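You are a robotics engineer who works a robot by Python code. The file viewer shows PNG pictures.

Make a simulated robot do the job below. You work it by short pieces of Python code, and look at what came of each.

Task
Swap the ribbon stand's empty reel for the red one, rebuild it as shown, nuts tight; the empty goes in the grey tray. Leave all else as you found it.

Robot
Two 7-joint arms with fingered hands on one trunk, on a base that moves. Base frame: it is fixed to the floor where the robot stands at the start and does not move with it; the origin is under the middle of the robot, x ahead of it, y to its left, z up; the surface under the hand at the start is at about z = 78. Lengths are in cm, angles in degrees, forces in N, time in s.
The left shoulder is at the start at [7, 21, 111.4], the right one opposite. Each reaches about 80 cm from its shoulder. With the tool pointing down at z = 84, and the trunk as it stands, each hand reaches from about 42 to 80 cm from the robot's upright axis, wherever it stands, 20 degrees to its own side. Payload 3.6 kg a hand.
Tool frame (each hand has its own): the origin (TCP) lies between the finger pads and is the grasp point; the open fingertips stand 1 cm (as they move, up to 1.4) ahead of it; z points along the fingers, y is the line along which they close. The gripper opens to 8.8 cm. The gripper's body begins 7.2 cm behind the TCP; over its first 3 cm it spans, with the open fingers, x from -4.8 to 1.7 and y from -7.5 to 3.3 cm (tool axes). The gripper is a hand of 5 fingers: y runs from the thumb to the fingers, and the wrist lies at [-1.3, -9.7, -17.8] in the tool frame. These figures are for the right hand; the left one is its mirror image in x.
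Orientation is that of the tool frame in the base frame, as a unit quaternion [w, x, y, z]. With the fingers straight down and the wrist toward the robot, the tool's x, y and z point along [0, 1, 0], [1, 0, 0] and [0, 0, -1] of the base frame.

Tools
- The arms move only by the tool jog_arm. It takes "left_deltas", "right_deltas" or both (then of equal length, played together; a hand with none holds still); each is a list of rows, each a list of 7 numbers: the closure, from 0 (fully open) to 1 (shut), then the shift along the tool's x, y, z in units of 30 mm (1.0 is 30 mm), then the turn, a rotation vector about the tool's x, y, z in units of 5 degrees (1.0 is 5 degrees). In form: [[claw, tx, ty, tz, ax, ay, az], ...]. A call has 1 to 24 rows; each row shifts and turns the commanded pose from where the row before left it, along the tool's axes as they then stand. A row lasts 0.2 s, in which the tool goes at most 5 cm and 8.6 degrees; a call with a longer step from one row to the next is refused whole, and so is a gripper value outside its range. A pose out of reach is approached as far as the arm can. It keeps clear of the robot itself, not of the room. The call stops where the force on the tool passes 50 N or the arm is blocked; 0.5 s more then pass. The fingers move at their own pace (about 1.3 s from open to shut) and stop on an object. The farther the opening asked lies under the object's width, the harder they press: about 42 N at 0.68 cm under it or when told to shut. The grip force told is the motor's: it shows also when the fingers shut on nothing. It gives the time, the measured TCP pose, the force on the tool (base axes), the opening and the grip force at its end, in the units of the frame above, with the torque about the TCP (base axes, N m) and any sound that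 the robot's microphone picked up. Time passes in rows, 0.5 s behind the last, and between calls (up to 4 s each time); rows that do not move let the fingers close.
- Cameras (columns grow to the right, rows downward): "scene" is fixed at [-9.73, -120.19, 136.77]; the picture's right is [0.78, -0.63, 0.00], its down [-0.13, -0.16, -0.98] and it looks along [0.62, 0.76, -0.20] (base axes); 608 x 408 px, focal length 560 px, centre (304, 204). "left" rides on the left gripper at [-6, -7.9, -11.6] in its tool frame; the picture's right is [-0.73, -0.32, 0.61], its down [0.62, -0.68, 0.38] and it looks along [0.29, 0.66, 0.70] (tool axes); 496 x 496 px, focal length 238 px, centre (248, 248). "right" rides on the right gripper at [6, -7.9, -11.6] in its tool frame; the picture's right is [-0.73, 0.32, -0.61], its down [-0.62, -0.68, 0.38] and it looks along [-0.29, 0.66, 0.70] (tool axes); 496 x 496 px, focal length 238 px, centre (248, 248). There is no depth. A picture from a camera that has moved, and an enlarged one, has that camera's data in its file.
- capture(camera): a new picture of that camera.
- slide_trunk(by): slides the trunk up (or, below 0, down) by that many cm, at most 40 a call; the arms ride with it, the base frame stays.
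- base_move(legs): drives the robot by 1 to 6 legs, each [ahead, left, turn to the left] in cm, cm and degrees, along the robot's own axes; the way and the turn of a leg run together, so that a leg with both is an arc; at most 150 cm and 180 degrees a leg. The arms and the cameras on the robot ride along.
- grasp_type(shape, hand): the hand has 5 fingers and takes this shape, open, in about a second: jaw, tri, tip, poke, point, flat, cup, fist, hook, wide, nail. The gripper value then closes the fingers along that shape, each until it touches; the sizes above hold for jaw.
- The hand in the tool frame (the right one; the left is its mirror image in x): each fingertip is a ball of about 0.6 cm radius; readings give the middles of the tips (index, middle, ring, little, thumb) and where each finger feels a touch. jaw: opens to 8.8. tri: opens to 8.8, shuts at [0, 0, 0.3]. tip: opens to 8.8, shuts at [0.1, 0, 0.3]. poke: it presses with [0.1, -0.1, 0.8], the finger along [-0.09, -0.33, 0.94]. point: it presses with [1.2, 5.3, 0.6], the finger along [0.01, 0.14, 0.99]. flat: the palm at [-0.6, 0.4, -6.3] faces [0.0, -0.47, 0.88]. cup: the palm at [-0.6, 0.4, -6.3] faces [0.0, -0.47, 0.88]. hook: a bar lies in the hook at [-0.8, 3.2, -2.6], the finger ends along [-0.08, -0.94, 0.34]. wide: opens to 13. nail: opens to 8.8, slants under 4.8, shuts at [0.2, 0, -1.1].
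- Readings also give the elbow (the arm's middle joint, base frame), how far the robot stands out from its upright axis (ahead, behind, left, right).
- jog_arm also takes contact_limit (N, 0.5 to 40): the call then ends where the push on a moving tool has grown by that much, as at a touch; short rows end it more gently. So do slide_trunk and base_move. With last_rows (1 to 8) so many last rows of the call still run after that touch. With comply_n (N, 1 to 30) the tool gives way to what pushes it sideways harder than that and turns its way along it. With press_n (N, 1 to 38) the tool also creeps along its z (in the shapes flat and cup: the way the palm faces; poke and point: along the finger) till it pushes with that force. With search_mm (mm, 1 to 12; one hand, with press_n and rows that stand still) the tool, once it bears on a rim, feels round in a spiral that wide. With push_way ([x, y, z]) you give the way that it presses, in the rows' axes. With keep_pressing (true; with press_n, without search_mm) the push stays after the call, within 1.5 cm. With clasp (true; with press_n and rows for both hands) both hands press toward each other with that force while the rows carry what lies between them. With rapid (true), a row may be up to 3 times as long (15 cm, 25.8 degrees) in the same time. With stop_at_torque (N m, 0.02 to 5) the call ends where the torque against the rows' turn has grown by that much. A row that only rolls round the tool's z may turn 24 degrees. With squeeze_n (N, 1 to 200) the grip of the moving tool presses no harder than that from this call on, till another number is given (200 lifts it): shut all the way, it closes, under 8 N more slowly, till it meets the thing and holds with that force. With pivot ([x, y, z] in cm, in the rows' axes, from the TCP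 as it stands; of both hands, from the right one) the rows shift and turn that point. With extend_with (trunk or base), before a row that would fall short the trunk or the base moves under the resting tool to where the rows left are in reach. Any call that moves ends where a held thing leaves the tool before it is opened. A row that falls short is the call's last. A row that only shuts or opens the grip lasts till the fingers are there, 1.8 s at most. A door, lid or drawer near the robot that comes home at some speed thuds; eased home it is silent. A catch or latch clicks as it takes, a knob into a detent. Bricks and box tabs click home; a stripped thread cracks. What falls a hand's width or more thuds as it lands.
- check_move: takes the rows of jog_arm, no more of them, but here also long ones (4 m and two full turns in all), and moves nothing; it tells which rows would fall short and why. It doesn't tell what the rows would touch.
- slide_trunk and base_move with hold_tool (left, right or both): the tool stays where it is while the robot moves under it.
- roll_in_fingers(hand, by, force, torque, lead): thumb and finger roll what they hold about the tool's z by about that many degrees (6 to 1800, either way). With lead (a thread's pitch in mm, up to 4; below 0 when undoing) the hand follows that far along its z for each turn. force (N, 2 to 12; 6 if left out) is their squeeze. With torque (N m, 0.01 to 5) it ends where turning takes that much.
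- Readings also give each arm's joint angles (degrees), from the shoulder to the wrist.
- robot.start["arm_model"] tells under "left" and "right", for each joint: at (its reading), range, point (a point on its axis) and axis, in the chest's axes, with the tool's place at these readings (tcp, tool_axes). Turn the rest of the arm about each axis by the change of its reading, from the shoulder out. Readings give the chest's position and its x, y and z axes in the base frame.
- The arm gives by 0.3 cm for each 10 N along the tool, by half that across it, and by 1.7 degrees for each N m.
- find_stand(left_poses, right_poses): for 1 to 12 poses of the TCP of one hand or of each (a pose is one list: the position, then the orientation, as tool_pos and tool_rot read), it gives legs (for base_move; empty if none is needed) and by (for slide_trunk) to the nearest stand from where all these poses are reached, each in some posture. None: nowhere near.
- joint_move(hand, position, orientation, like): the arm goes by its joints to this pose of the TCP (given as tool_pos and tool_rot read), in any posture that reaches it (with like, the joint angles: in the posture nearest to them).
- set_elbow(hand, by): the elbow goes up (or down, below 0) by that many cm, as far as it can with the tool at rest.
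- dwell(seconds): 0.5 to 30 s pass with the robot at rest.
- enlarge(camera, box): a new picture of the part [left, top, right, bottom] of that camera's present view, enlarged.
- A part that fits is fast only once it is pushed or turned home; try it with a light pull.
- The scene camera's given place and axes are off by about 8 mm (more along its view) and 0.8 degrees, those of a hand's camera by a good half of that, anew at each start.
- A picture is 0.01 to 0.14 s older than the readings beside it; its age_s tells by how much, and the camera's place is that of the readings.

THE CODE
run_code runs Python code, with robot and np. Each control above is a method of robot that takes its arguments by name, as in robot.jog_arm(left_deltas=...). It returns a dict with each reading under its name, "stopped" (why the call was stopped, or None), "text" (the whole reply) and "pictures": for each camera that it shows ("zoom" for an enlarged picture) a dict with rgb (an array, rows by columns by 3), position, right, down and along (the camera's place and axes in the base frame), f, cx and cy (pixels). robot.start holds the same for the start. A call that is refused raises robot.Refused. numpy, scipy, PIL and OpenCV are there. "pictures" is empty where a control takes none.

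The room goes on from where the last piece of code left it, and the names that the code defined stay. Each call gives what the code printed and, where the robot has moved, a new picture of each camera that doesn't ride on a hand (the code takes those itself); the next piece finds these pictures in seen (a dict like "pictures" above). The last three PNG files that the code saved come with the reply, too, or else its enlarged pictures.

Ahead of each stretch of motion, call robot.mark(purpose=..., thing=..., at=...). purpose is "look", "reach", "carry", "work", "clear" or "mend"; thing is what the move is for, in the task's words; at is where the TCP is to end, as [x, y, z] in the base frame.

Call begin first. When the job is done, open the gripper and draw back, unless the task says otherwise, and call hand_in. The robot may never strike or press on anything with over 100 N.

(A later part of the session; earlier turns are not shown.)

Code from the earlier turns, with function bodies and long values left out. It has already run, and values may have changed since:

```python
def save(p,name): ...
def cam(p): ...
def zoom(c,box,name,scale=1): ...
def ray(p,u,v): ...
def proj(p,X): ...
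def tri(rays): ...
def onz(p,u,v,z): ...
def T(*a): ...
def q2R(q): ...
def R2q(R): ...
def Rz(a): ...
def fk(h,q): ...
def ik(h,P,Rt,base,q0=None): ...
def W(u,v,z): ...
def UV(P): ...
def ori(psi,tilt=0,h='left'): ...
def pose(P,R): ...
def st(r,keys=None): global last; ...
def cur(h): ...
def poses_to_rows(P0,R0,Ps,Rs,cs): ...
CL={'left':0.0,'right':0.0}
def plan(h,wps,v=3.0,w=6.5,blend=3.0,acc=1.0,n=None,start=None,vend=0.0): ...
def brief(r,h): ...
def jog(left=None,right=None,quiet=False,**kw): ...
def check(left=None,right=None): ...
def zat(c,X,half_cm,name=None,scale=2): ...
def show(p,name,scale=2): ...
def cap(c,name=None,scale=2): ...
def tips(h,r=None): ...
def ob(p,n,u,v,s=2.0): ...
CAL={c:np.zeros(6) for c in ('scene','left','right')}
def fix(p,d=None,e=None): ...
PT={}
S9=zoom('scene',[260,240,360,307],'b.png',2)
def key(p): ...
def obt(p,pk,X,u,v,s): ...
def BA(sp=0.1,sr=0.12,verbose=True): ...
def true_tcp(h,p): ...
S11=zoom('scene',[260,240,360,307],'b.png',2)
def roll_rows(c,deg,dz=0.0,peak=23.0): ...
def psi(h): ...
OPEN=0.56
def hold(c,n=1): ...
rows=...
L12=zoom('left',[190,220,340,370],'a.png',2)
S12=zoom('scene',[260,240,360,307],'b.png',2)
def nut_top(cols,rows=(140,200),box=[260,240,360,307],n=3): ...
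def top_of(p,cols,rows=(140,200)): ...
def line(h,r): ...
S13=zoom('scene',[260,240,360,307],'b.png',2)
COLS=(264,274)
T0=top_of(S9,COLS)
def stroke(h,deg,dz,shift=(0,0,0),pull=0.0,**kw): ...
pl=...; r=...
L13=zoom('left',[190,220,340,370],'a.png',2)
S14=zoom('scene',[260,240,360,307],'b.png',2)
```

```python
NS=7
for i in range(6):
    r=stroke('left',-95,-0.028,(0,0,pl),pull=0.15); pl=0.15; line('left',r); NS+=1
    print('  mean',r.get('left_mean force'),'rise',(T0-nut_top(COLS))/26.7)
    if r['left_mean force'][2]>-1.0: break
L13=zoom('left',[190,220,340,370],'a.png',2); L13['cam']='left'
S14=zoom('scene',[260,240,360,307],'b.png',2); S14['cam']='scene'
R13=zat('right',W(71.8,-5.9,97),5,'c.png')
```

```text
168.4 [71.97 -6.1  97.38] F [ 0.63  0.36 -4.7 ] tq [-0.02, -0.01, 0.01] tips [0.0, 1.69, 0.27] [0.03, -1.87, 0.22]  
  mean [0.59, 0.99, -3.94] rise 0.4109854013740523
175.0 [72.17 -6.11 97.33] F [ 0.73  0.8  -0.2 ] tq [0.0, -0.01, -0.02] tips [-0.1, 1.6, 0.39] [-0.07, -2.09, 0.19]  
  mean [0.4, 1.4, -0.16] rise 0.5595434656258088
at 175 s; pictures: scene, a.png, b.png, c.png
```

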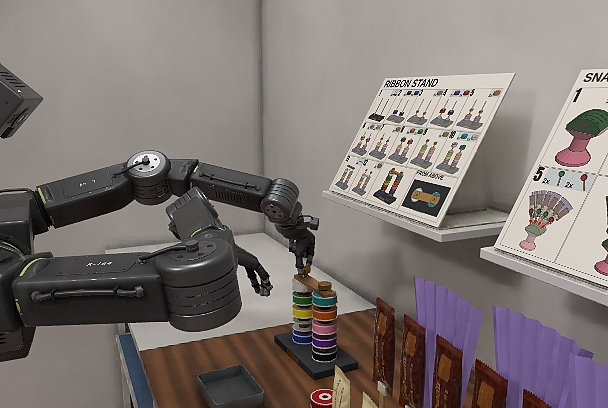

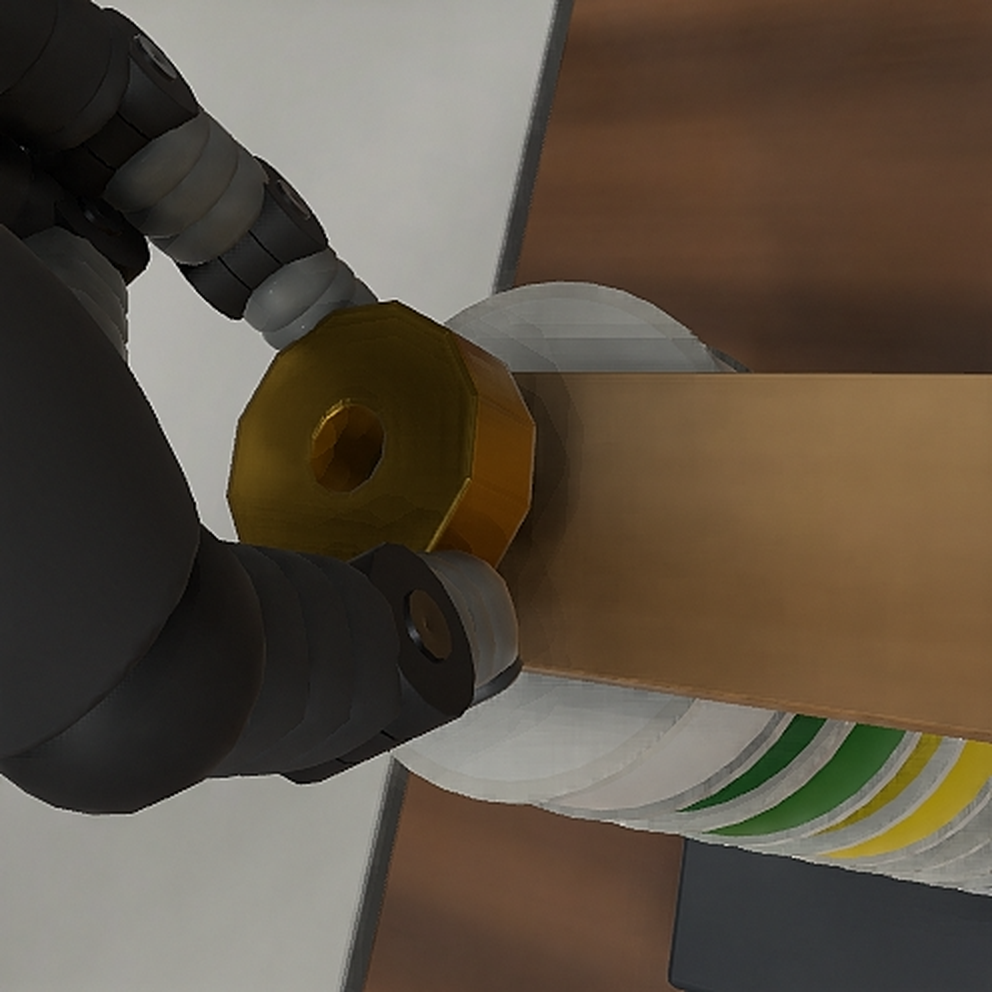

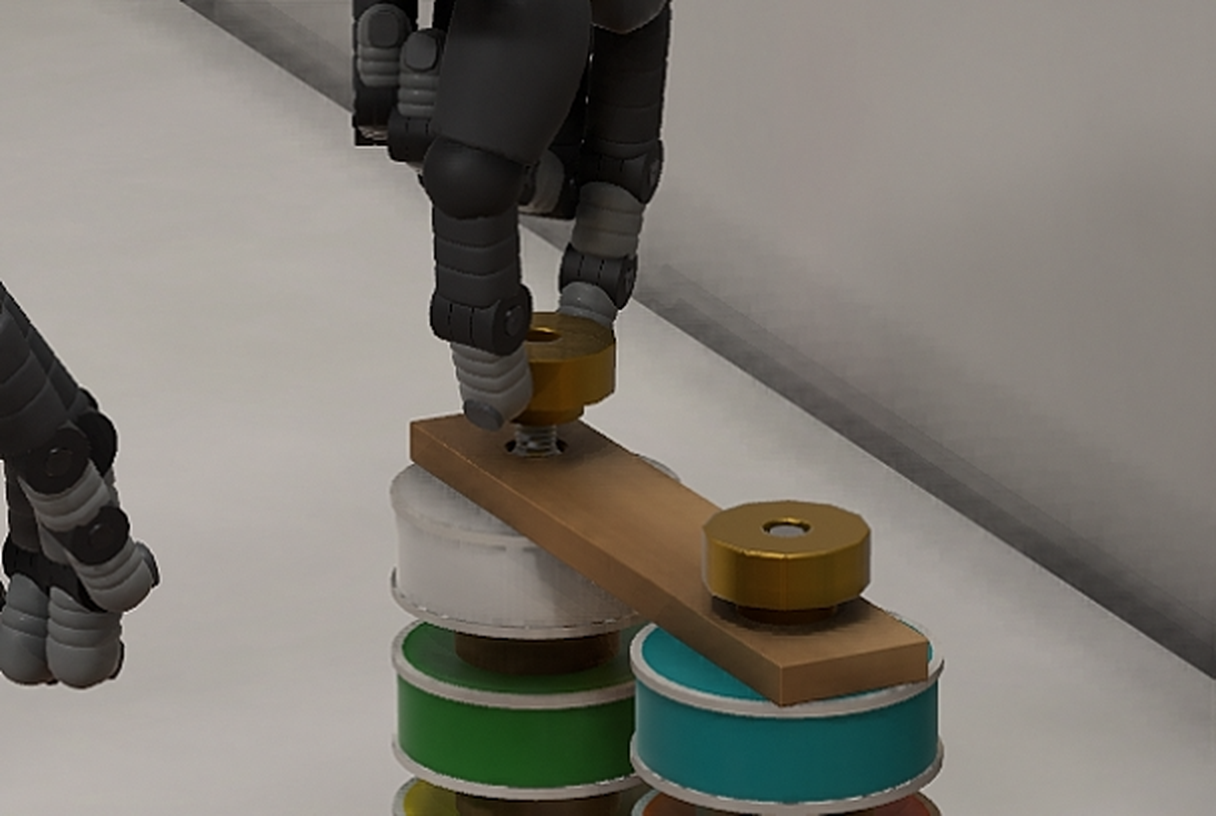

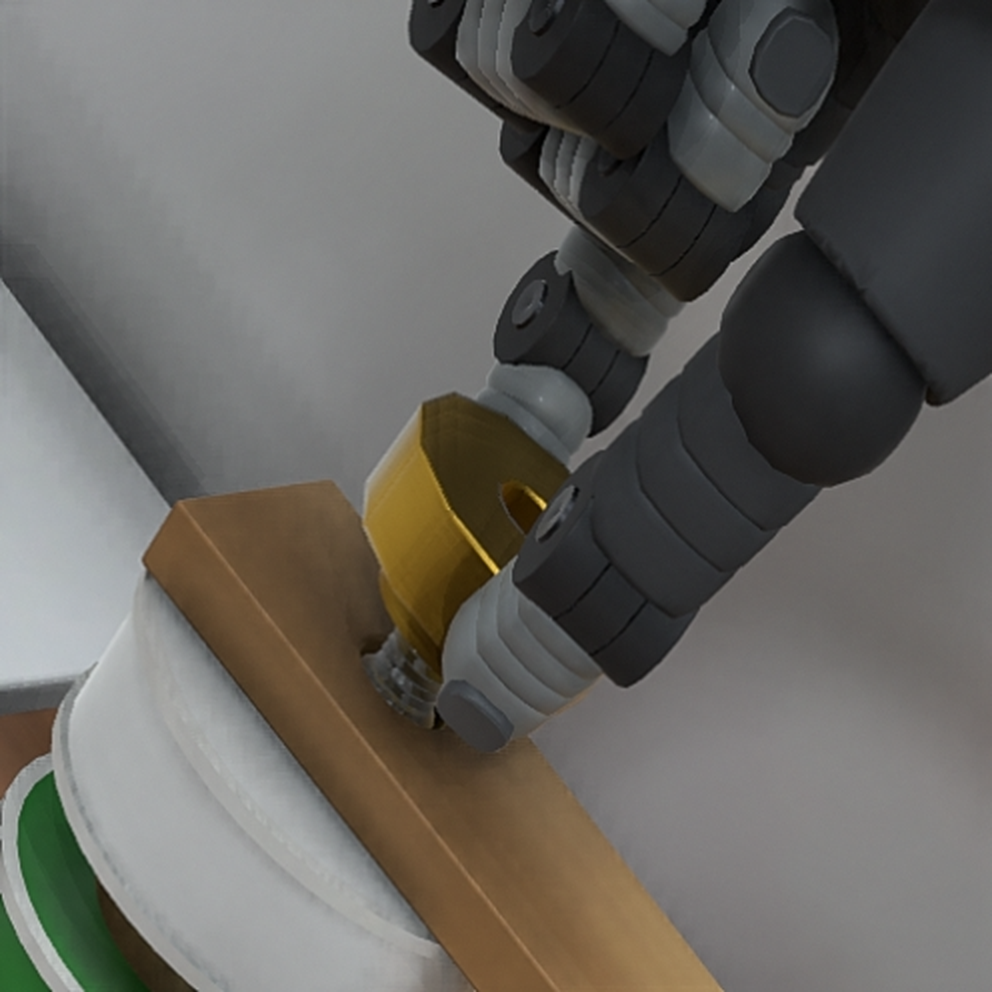

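```python
NUT_L_FREE=cur('left'); NUT_L_PIC=L13
Lf=cap('left'); 
print('table edge v',[UV(onz(fix(Lf),u,v,78.15)) for u,v in [(276,220),(241,370)]])
spotNL=(60.0,-10.0)
robot.mark(purpose='carry',thing='left nut',at=[float(x) for x in W(*spotNL,79.5)])
P,R=cur('left')
rows=plan('left',[(P+[0,0,3.0],R),(W(62,-9,98),ori(15,0)),(W(*spotNL,88),ori(0,0)),(W(*spotNL,80.4),ori(0,0))],v=2.8,blend=[1.2,4,4],acc=0.6)
print(len(rows))
r=jog(left=rows)
L14=zoom('left',[190,220,340,370],'a.png',2); L14['cam']='left'
r=jog(left=[[1,0,0,0.2/3,0,0,0]]*8,contact_limit=2.0)
L15=zoom('left',[190,220,340,370],'b.png',2); L15['cam']='left'
S15=zoom('scene',[260,240,360,307],'c.png',2); S15['cam']='scene'
```

```text
table edge v [array([88.59,  7.09, 78.15]), array([63.86,  8.22, 78.15])]
16
t=178.7 left uvz=[60.   -9.88 80.44] z-axis=[-0. -0. -1.] y-axis=[ 1.  0. -0.] F=[ 0.03  0.73 -1.2 ] tq=[0.0, 0.02, -0.01] w=2.18 gf=9.8 q=[98.9, 16.7, -125.9, 94.8, 51.8, -53.9, 99.8]
    left_touch : [[-0.13, 1.18, 0.4], None, None, None, [0.02, -1.56, 0.26]]
    left joints allow a turn about the tool's z of : [40.0, -40.0]
STOPPED: stopped in row 8 (left hand): the force on the tool changed by as much as was asked; the commanded pose now lies on the row's line, as far along as the tool got
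t=180.9 left uvz=[ 59.65 -10.06  79.32] z-axis=[-0. -0. -1.] y-axis=[ 1.  0. -0.] F=[ 0.38 -1.14  0.4 ] tq=[0.01, -0.02, 0.0] w=2.2 gf=9.9 q=[97.1, 16.4, -125.9, 94.3, 49.9, -54.0, 100.9]
    left_touch : [[-0.1, 1.26, 0.36], None, None, None, [0.07, -1.59, 0.24]]
    left joints allow a turn about the tool's z of : [40.0, -50.0]
    stopped in row 8 (left hand) : the force on the tool changed by as much as was asked; the commanded pose now lies on the row's line, as far along as the tool got
at 181 s; pictures: scene, a.png, b.png, c.png
```

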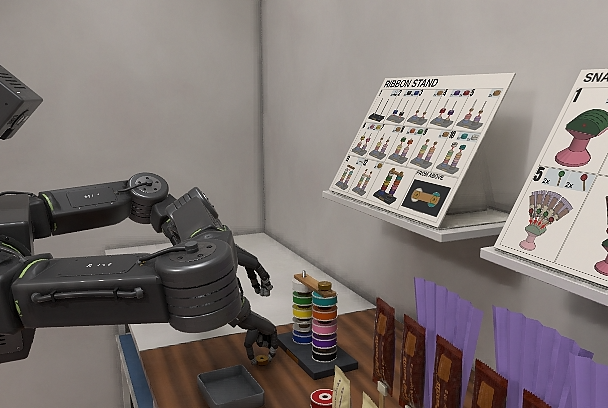

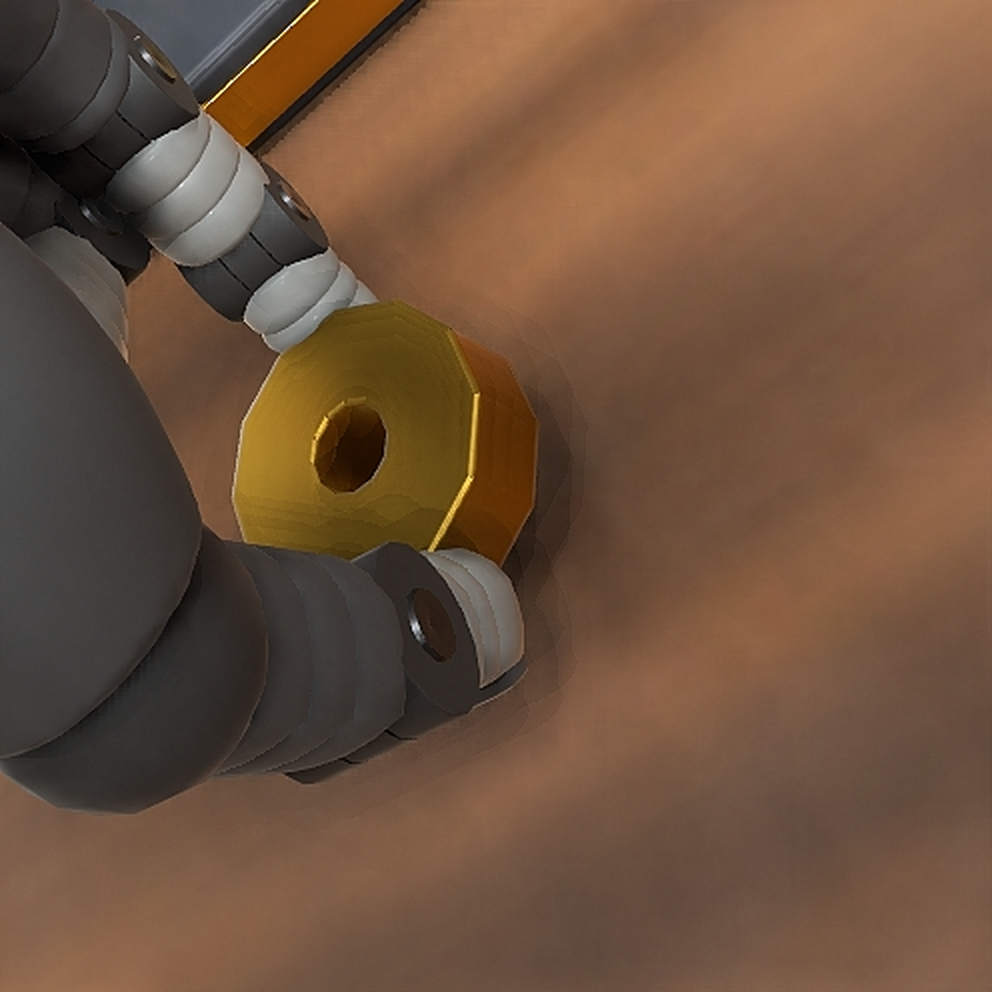

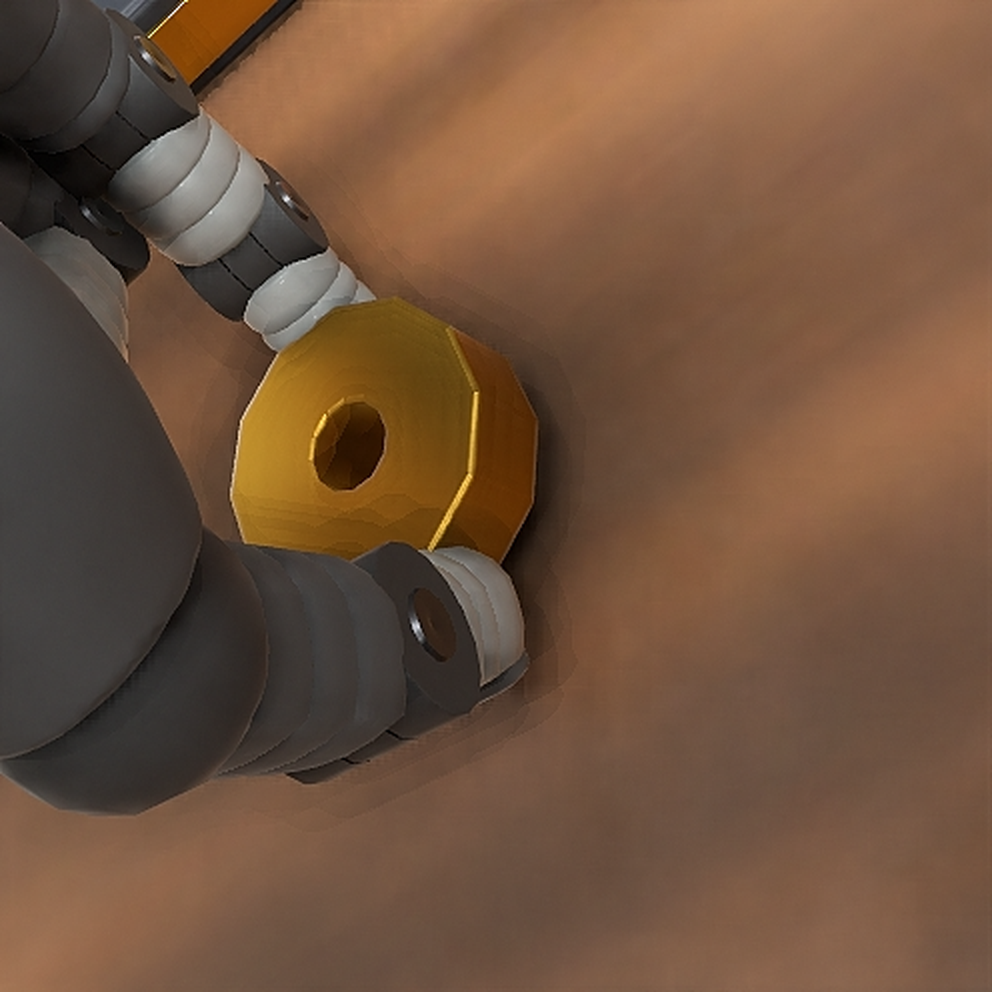

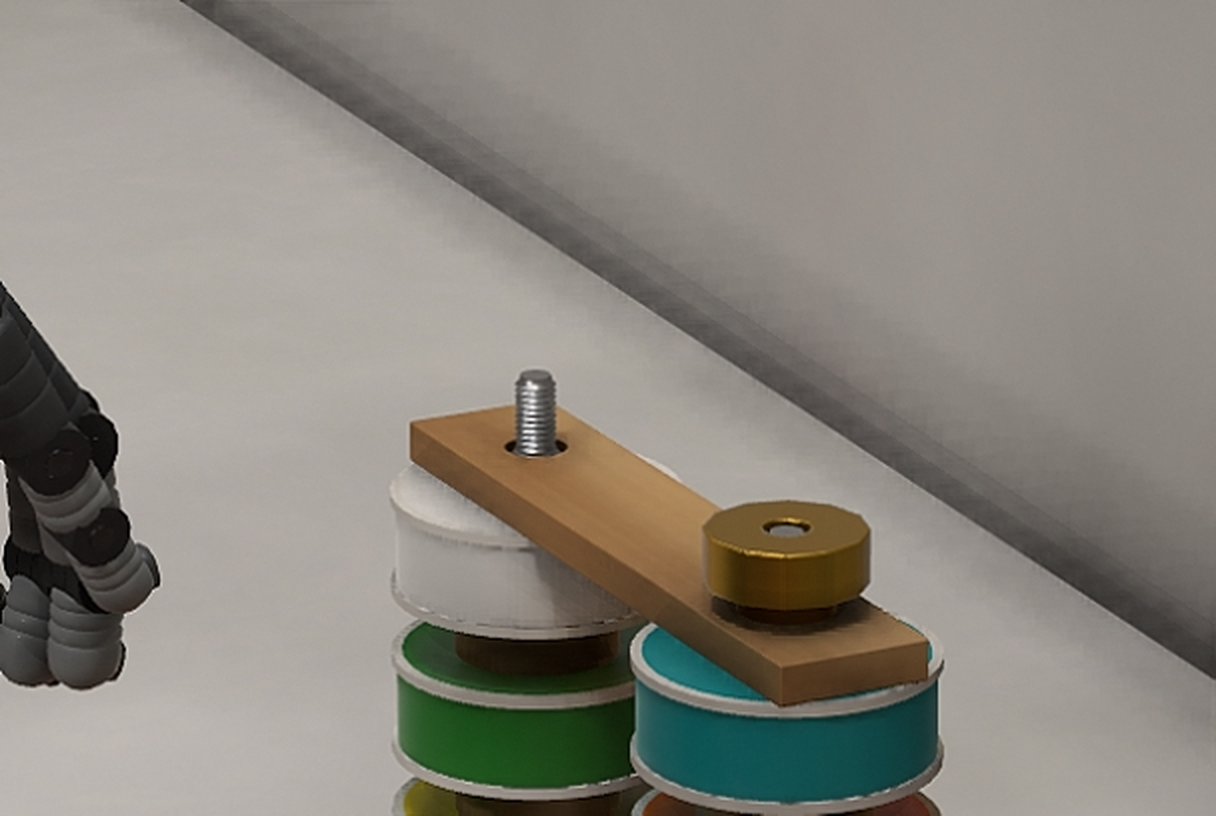

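```python
NUT_L_PARK=cur('left'); NUT_L_PARKPIC=L15
ZT=78.0
robot.mark(purpose='clear',thing='left nut',at=[float(x) for x in W(59,6,98)])
r=jog(left=hold(0.45),quiet=True)
L16=zoom('left',[190,220,340,370],'a.png',2); L16['cam']='left'; NUT_L_OPEN=cur('left')
P,R=cur('left')
rows=plan('left',[(P+[0,0,6],R,0.4),(W(59,6,98),ori(5,30),0.15)],v=3.0,blend=[3])
r=jog(left=rows)
robot.mark(purpose='reach',thing='right nut',at=[float(x) for x in W(72.1,-15.9,96.65)])
r=st(robot.grasp_type(shape='tip',hand='right')); CL['right']=0
rows=plan('right',[(W(64,-18,102),ori(-12,0),0.15),(W(71.8,-15.9,100.2),ori(-35,0),0.35)],v=2.8,blend=[5])
check(right=rows)
r=jog(right=rows)
TIP17=tips('right')
R17f=cap('right')
R17=zoom('right',[156,220,306,370],'b.png',2); R17['cam']='right'
L17=zat('left',W(72,-13,97),8,'c.png')
S17=zoom('scene',[280,240,380,307],'a.png',2); S17['cam']='scene'
for p in (R17,L17,S17): print(proj(fix(p),np.r_[TIP17[[0,4]],[PT['NR'],PT['NL']]])*2)
```

```text
t=186.6 left uvz=[59.14  5.77 97.91] z-axis=[ 0.04 -0.5  -0.87] y-axis=[ 1.    0.08 -0.  ] F=[-0.05  0.61  0.2 ] tq=[0.0, 0.0, 0.04] w=7.26 gf=0.1 q=[116.6, 61.4, -120.6, 110.1, 80.3, -35.4, 70.1]
    left joints allow a turn about the tool's z of : [20.0, -110.0]
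every row is in reach
right fingertips at the last pose, as now bent (base frame): [[69.0, -36.3, 100.1], [65.0, -32.9, 103.9], [63.8, -33.5, 104.6], [62.9, -34.0, 104.9], [62.5, -28.8, 100.2]]
t=191.1 right uvz=[ 71.69 -16.02 100.38] z-axis=[-0. -0. -1.] y-axis=[ 0.82 -0.57 -0.  ] F=[0.27 0.58 0.2 ] tq=[0.01, 0.03, 0.01] w=5.91 gf=0.0 q=[108.5, -5.2, -118.5, 43.6, -92.6, 77.9, -96.4]
    right joints allow a turn about the tool's z of : [10.0, -70.0]
[[ 678.3   255.3 ]
 [ 434.07  836.45]
 [ 392.61  540.61]
 [-762.77  588.13]]
[[698.49 144.58]
 [736.43 329.9 ]
 [615.11 442.8 ]
 [ 53.11 616.66]]
[[723.85 369.52]
 [330.27 349.04]
 [542.36 530.69]
 [292.85 373.48]]
at 191 s; pictures: scene, b.png, c.png, a.png
```

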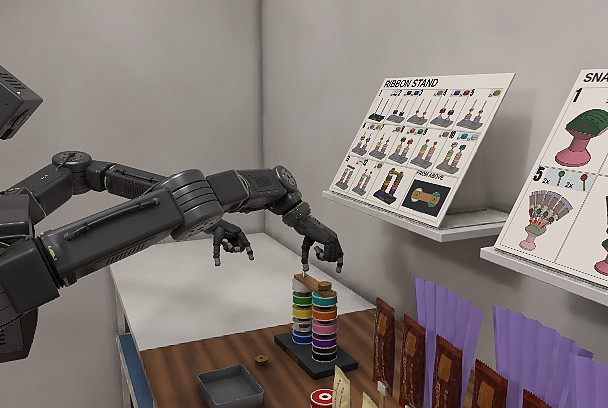

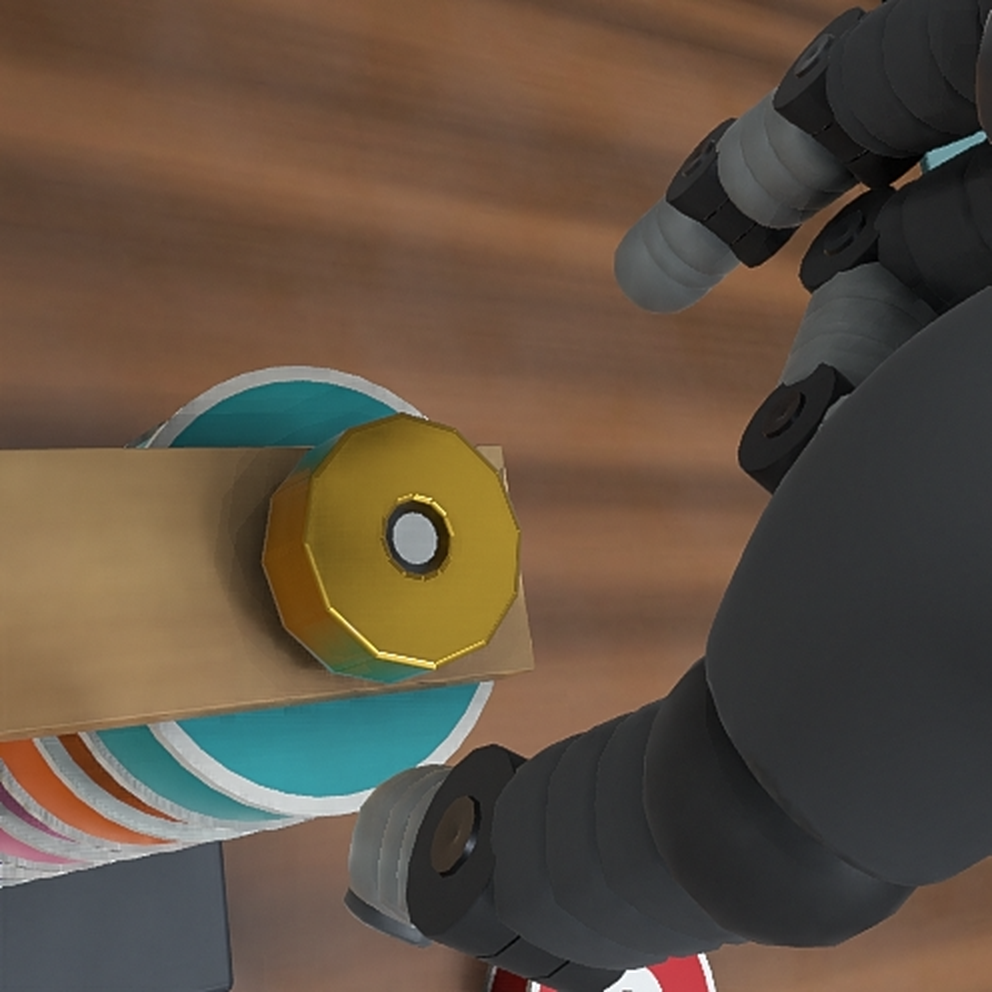

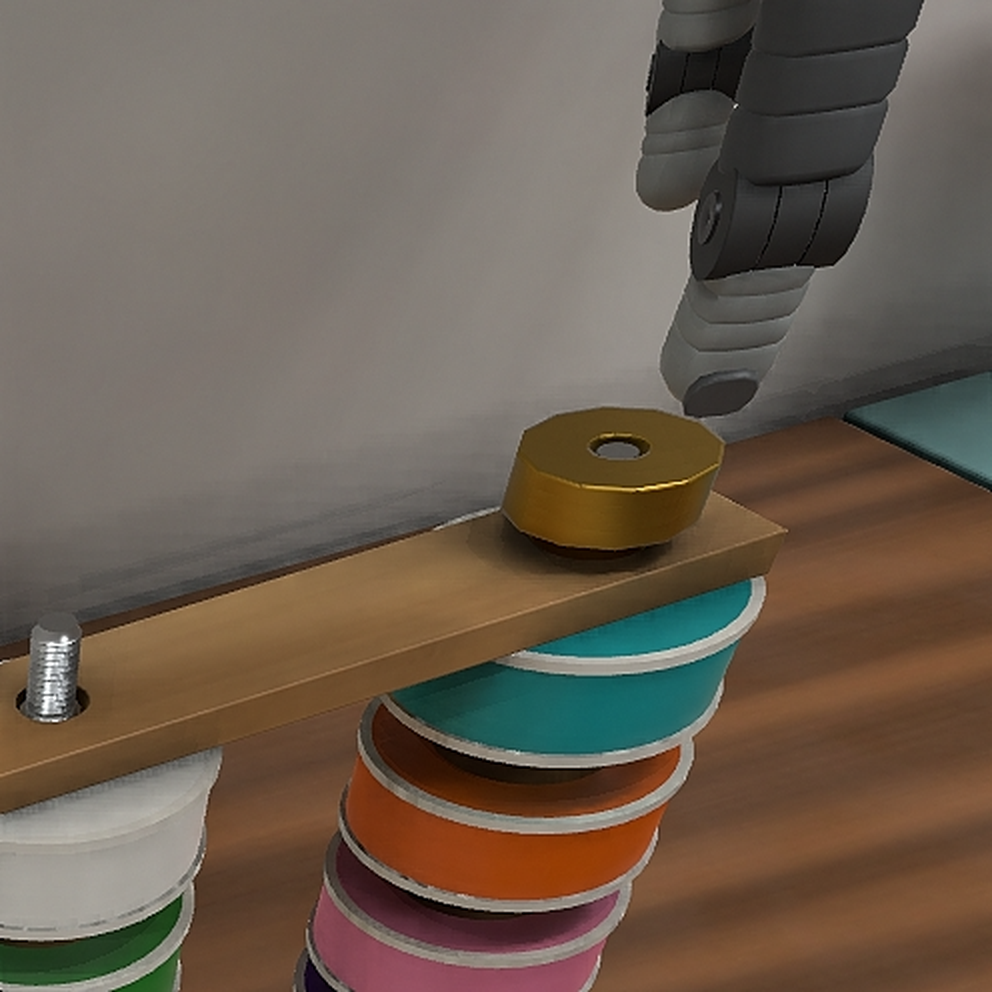

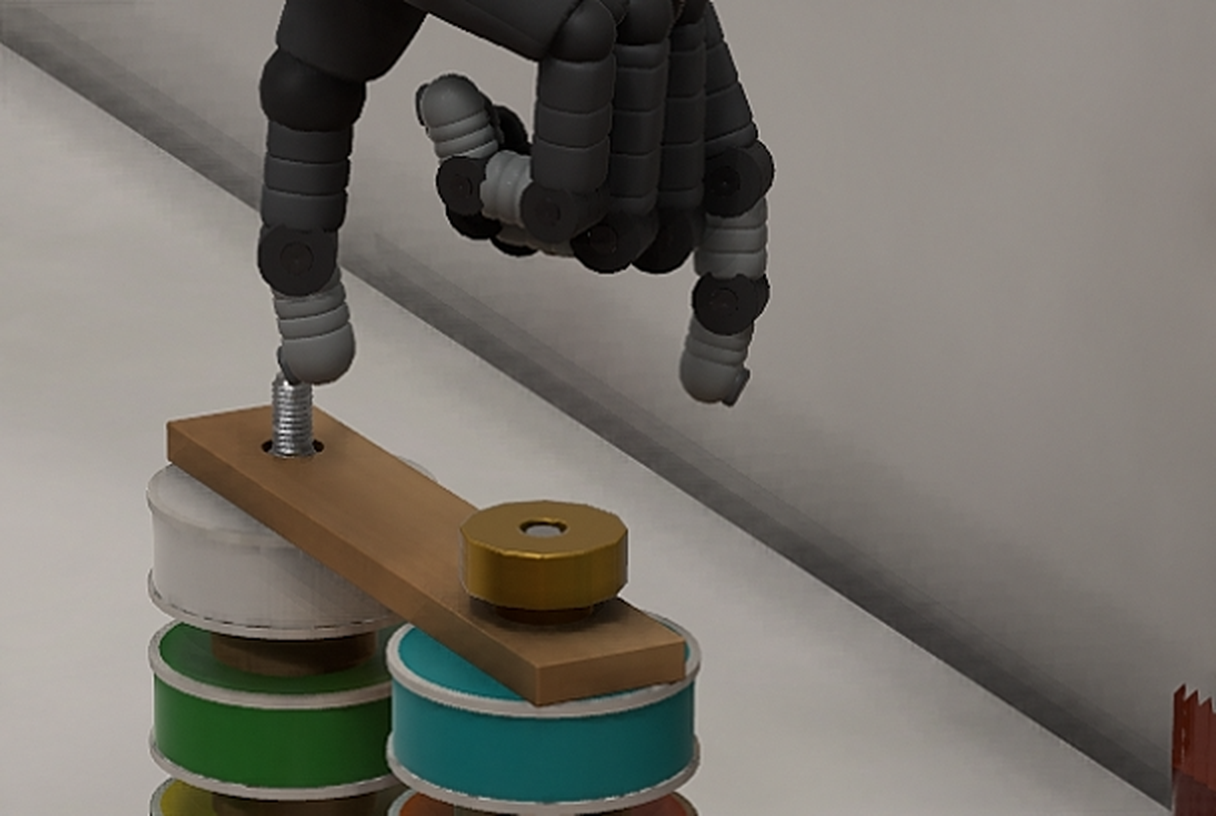

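```python
for a in [(R17,'NR',415,539),(R17,'bBR',499,446),(R17,'bFR',534,669),(L17,'NR',618,450),(L17,'NL',57,624),(L17,'bFR',786,530),(S17,'NR',542,531)]: ob(*a)
obt(R17,R17,TIP17[0],665,262,5);obt(S17,R17,TIP17[0],712,372,3);obt(S17,R17,TIP17[4],321,349,4);obt(L17,R17,TIP17[0],675,174,5);obt(L17,R17,TIP17[4],712,364,8)
print(proj(fix(R17f),np.array([PT[k] for k in ('NL','gFL','gBL','gFR','red')]))*2)
R17b=zoom('right',[0,230,200,430],'a.png',2); R17b['cam']='right'
print(proj(fix(R17b),np.array([PT[k] for k in ('NL','gFL','gBL','bFL','bBL')]))*2)
show(R17f,'b.png')
BA(sp=0.13)
P,R=true_tcp('right',R17); print('true tcp',UV(P),'nut in tool',R.T@(PT['NR']-P))
```

```text
[[  81.26  617.87]
 [-128.21  863.4 ]
 [ -61.57  587.93]
 [ 376.39  743.02]
 [ 499.18  751.91]]
[[ 201.53  391.43]
 [-317.93 1000.29]
 [-152.66  317.16]
 [-183.31  606.43]
 [-107.58  285.5 ]]
cost 20.919457577574068 n 84
scene [-0.13 -0.98  0.98  0.21 -0.24  0.23] +- [0.49 0.42 0.54 0.19 0.22 0.25]
left [ 0.37  0.37 -0.27  0.2   0.16  0.25] +- [0.08 0.08 0.09 0.24 0.24 0.17]
right [ 0.18 -0.27 -0.33  0.17  0.17  0.04] +- [0.08 0.1  0.13 0.25 0.21 0.16]
left [ 49.36  -5.51 117.91] [-0.02  0.03 -0.01] [ 0.02 -0.02 -0.02]
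left [ 49.51  -4.71 117.9 ] [-0.01 -0.05  0.08] [-0.04  0.02  0.01]
left [ 51.17  -6.44 110.91] [ 0.05 -0.01  0.09] [-0.   -0.05  0.  ]
left [ 58.56 -25.46 112.62] [ 0.13 -0.17 -0.05] [-0.   -0.02 -0.01]
left [ 59.08 -26.01 108.64] [-0.03 -0.01  0.05] [0.01 0.02 0.01]
right [ 36.05 -27.44 111.03] [ 0.01 -0.03 -0.04] [-0.07 -0.    0.03]
right [ 36.32 -26.88 111.08] [ 0.    0.04 -0.08] [0.03 0.02 0.01]
right [ 36.43 -26.97 110.99] [-0.19 -0.05  0.06] [ 0.05 -0.   -0.04]
right [ 36.43 -26.96 110.99] [-0.01  0.01 -0.02] [-0.01  0.    0.01]
right [ 65.1  -22.67 111.98] [-0.    0.28 -0.09] [ 0.04  0.01 -0.  ]
NL [71.93 -6.03 96.87] +- [0.08 0.07 0.08]
NR [ 72.12 -15.99  96.89] +- [0.09 0.08 0.08]
bBL [73.38 -3.51 95.38] +- [0.09 0.08 0.08]
bBR [ 73.66 -18.43  95.38] +- [0.09 0.09 0.08]
bFL [70.41 -3.6  95.39] +- [0.08 0.07 0.08]
bFR [ 70.74 -18.51  95.39] +- [0.09 0.08 0.08]
gBL [77.11 -0.41 79.81] +- [0.18 0.11 0.13]
gBR [ 77.69 -21.16  79.81] +- [0.16 0.13 0.13]
gFL [66.43 -0.76 79.81] +- [0.13 0.09 0.13]
gFR [ 66.9  -21.43  79.8 ] +- [0.13 0.11 0.13]
red [ 64.57 -31.05  80.17] +- [0.14 0.13 0.14]
  big left gFL 692.0 789.0 [-1.72  0.26]
  big right (('left', (np.float64(58.56), np.float64(-25.46), np.float64(112.62))), array([ 64.04, -21.1 , 100.81])) 358.0 353.0 [-0.71 -1.69]
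true tcp [ 71.69 -15.74 100.28] nut in tool [0.05 0.51 3.39]
at 191 s; pictures: a.png, b.png
```

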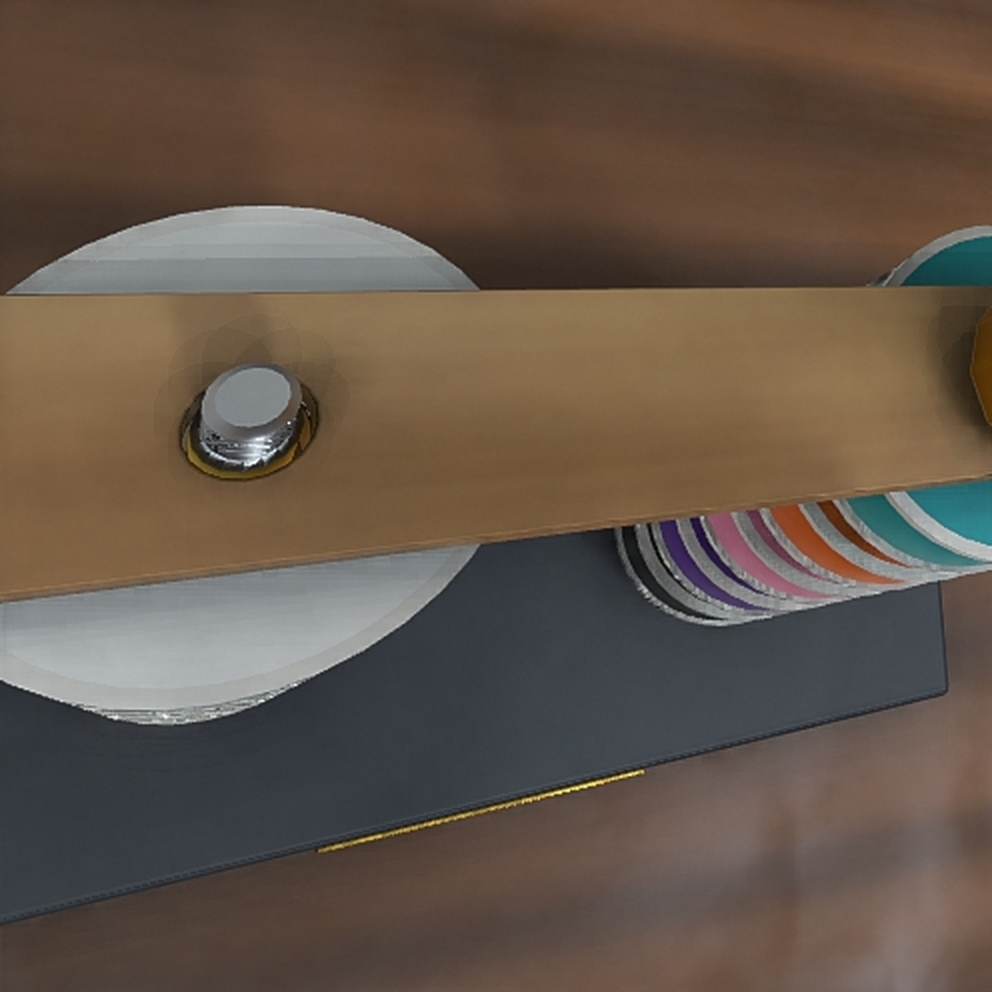

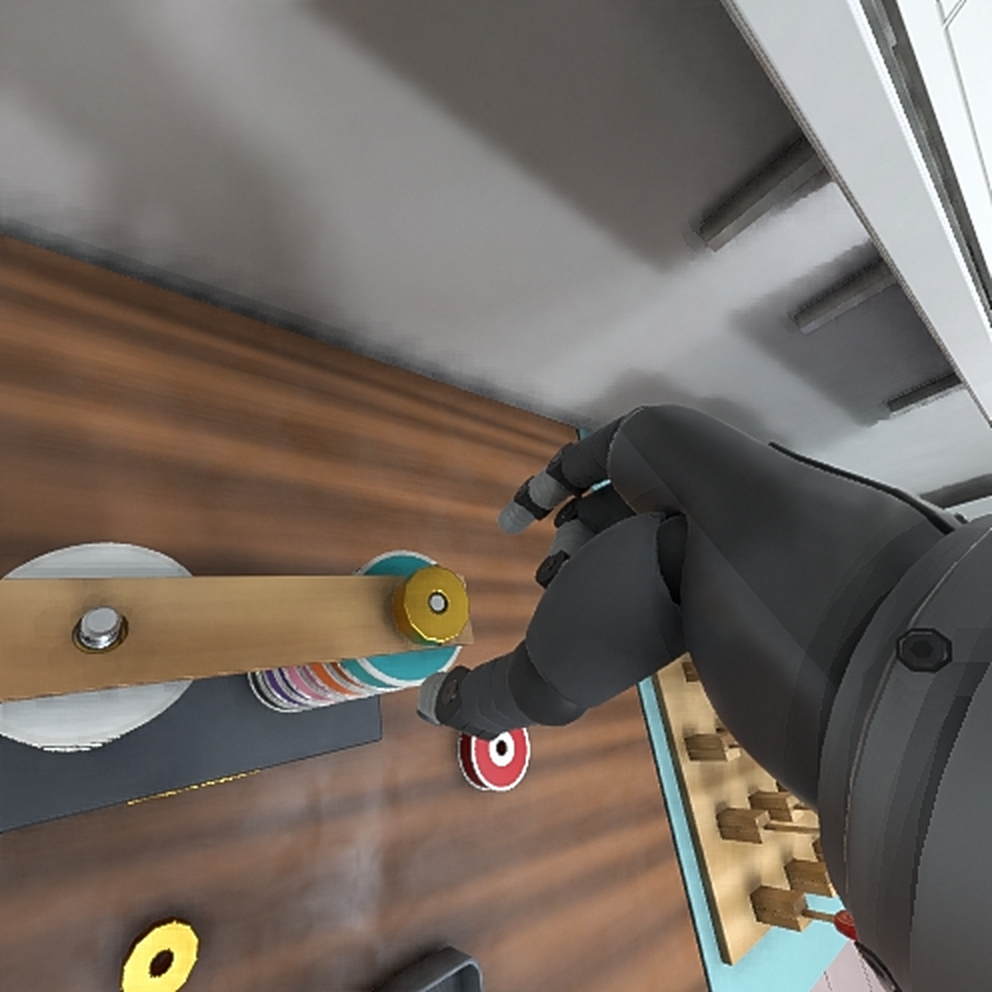

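```python
for a in [(R17b,'NL',253,396),(R17b,'gFR',947,691),(R17f,'red',502,748)]: ob(*a)
BA(sp=0.13,verbose=False); print(CAL,UV(PT['NL']),UV(PT['NR']))
P,R=true_tcp('right',R17); d=R.T@(PT['NR']-P); print('nut in tool',d)
Pm,Rm=cur('right')
tg=Pm+Rm@(d+[0,0.05,0.2])
rows=plan('right',[(tg+[0,0,1.8],Rm,0.45),(tg,Rm,0.53)],acc=0.6)
r=jog(right=rows)
R18=zoom('right',[156,220,306,370],'a.png',2); R18['cam']='right'
def in_tool(h,p,u,v,ztool=None):
    """point seen at 2x pixel (u,v), on the plane z=ztool of the tool frame"""
    P,R=cur(h); o,d=ray(fix(p),u/2,v/2); o=R.T@(o-P); d=R.T@d
    return o+d*(ztool-o[2])/d[2]
def px_tool(h,p,X):
    P,R=cur(h); return proj(fix(p),P+np.asarray(X)@R.T)*2
print(px_tool('right',R18,[0,-0.05,-0.2]))
robot.mark(purpose='work',thing='right nut',at=[float(x) for x in tg])
r=jog(right=hold(1),squeeze_n=20); print(r['right_fingertips'])
for i in range(4):
    r=jog(right=[[1,0,0,0,0,0,-2.0/5]],quiet=True); print(psi('right'),r['right_ft_torque'],r['right_wrist_force'],r.get('sound'))
R19=zoom('right',[156,220,306,370],'b.png',2); R19['cam']='right'
```

```text
{'scene': array([-0.15, -1.17,  0.71,  0.14, -0.24,  0.23]), 'left': array([ 0.37,  0.36, -0.27,  0.17,  0.2 ,  0.2 ]), 'right': array([ 0.16, -0.38, -0.47, -0.07,  0.25,  0.03])} [71.91 -6.03 96.89] [ 72.12 -15.99  96.91]
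nut in tool [0.05 0.5  3.41]
t=192.5 right uvz=[ 72.05 -16.27  96.97] z-axis=[-0. -0. -1.] y-axis=[ 0.82 -0.57 -0.  ] F=[ 0.17 -0.27 -0.7 ] tq=[0.0, 0.03, 0.02] w=4.1 gf=0.1 q=[101.8, -3.2, -110.4, 44.3, -103.8, 79.1, -94.9]
    right joints allow a turn about the tool's z of : [10.0, -60.0]
[590.09 506.62]
t=194.3 right uvz=[ 72.02 -16.3   96.94] z-axis=[-0. -0. -1.] y-axis=[ 0.82 -0.57 -0.  ] F=[-0.53  0.07 -0.6 ] tq=[-0.01, -0.01, -0.02] w=2.04 gf=19.1 q=[101.9, -3.1, -110.4, 44.4, -103.8, 79.0, -94.9]
    left_mean force : [0.05, -0.02, 0.01]
    right_mean force : [-0.06, 0.11, 0.16]
    right_touch : [[0.07, 1.36, 0.37], None, None, None, [0.09, -1.52, 0.22]]
    right joints allow a turn about the tool's z of : [10.0, -60.0]
[[0.07, 1.64, 0.38], [-0.74, -0.31, -4.61], [-2.06, -0.62, -5.18], [-3.04, -0.71, -5.74], [-0.04, -1.79, 0.19]]
-33.022645945879944 [-0.02, 0.01, -0.02] [-4.0, 0.1, -0.6] None
-31.277648591117902 [-0.02, 0.06, -0.02] [-2.4, -1.0, 1.2] None
-29.53188519025831 [0.06, 0.03, -0.02] [-4.0, -0.6, 0.6] None
-27.425564638053277 [0.01, 0.04, -0.04] [-2.7, -1.0, 1.6] None
at 197 s; pictures: scene, a.png, b.png
```

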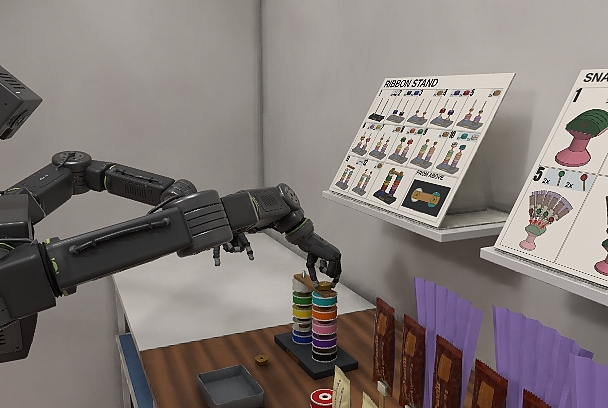

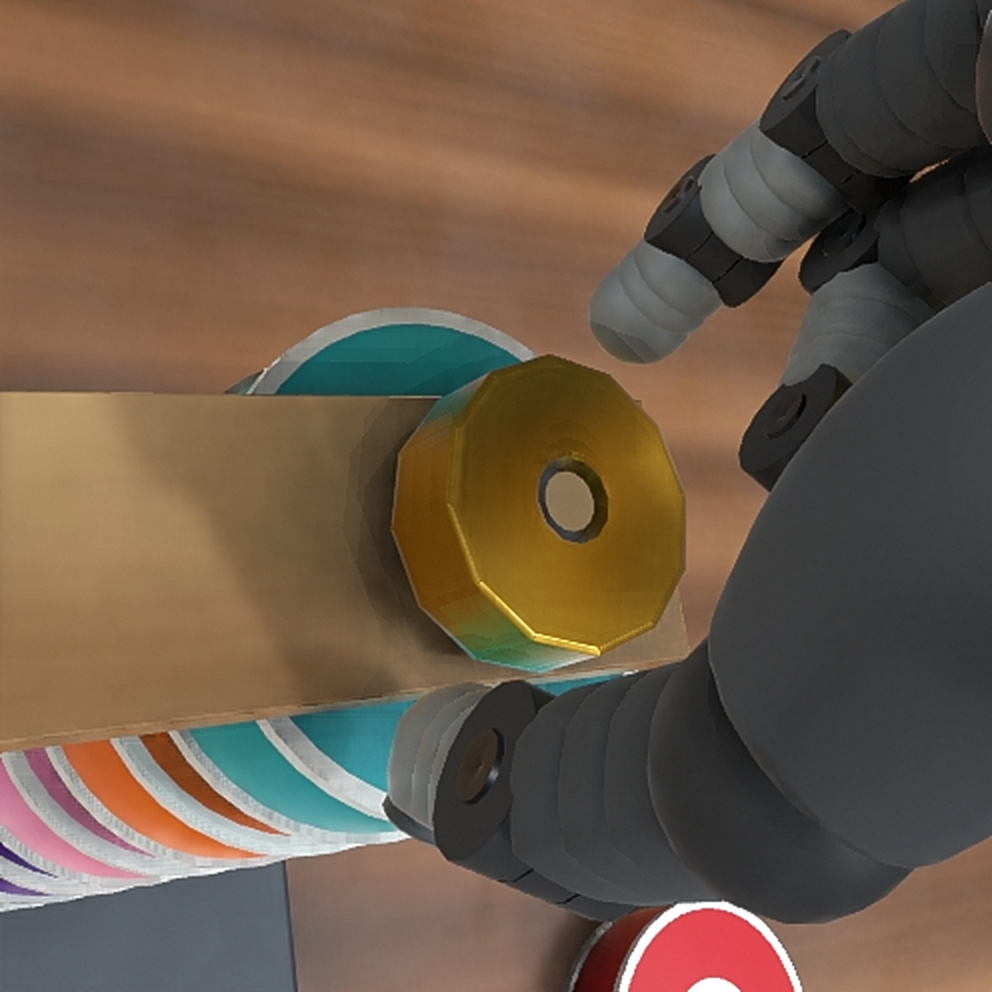

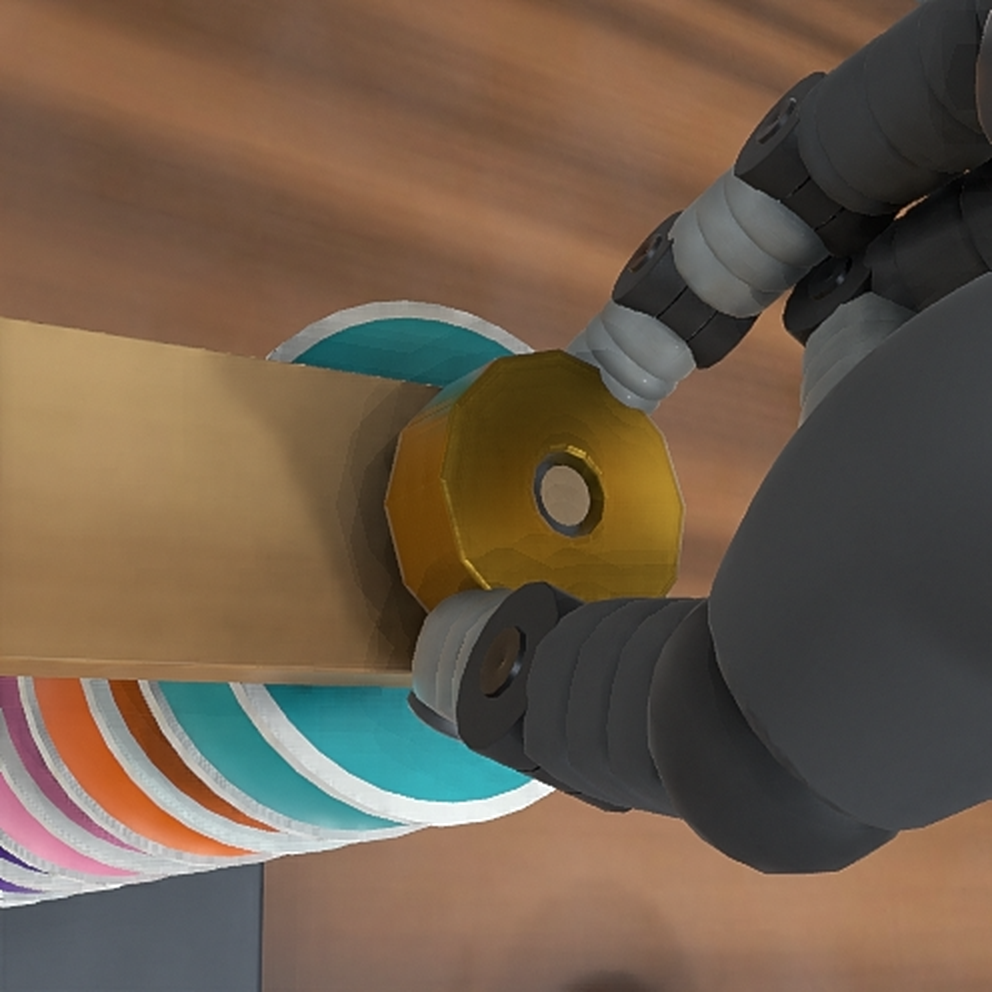

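```python
print(in_tool('right',R19,565,496,-0.05),in_tool('right',R19,565,496,-0.2))
for i in range(4):
    r=jog(right=[[1,0,0,0,0,0,-5.0/5]],quiet=True); print(psi('right'),r['right_ft_torque'],r['right_wrist_force'],r['right_fingertips'][0],r['right_fingertips'][4],r.get('sound'))
R20=zoom('right',[156,220,306,370],'a.png',2); R20['cam']='right'
S20=zoom('scene',[280,240,380,307],'b.png',2); S20['cam']='scene'
L20=zat('left',W(72,-15,97),4,'c.png')
```

```text
[-0.1   0.11 -0.05] [-0.03  0.01 -0.2 ]
-22.35270306268562 [0.02, 0.04, -0.07] [-1.6, -2.4, 0.4] [0.07, 1.64, 0.38] [0.32, -1.81, 0.33] None
-17.378123383905503 [-0.01, 0.01, -0.06] [-0.4, -1.4, 2.2] [0.07, 1.64, 0.38] [0.15, -1.75, 0.28] None
-12.286508785092865 [-0.04, 0.02, -0.06] [-1.2, -2.7, 0.1] [0.07, 1.64, 0.38] [0.15, -1.75, 0.28] None
-7.230130412660104 [0.0, 0.0, -0.07] [0.0, -1.3, -0.3] [0.07, 1.64, 0.38] [0.16, -1.86, 0.25] None
at 200 s; pictures: scene, a.png, b.png, c.png
```

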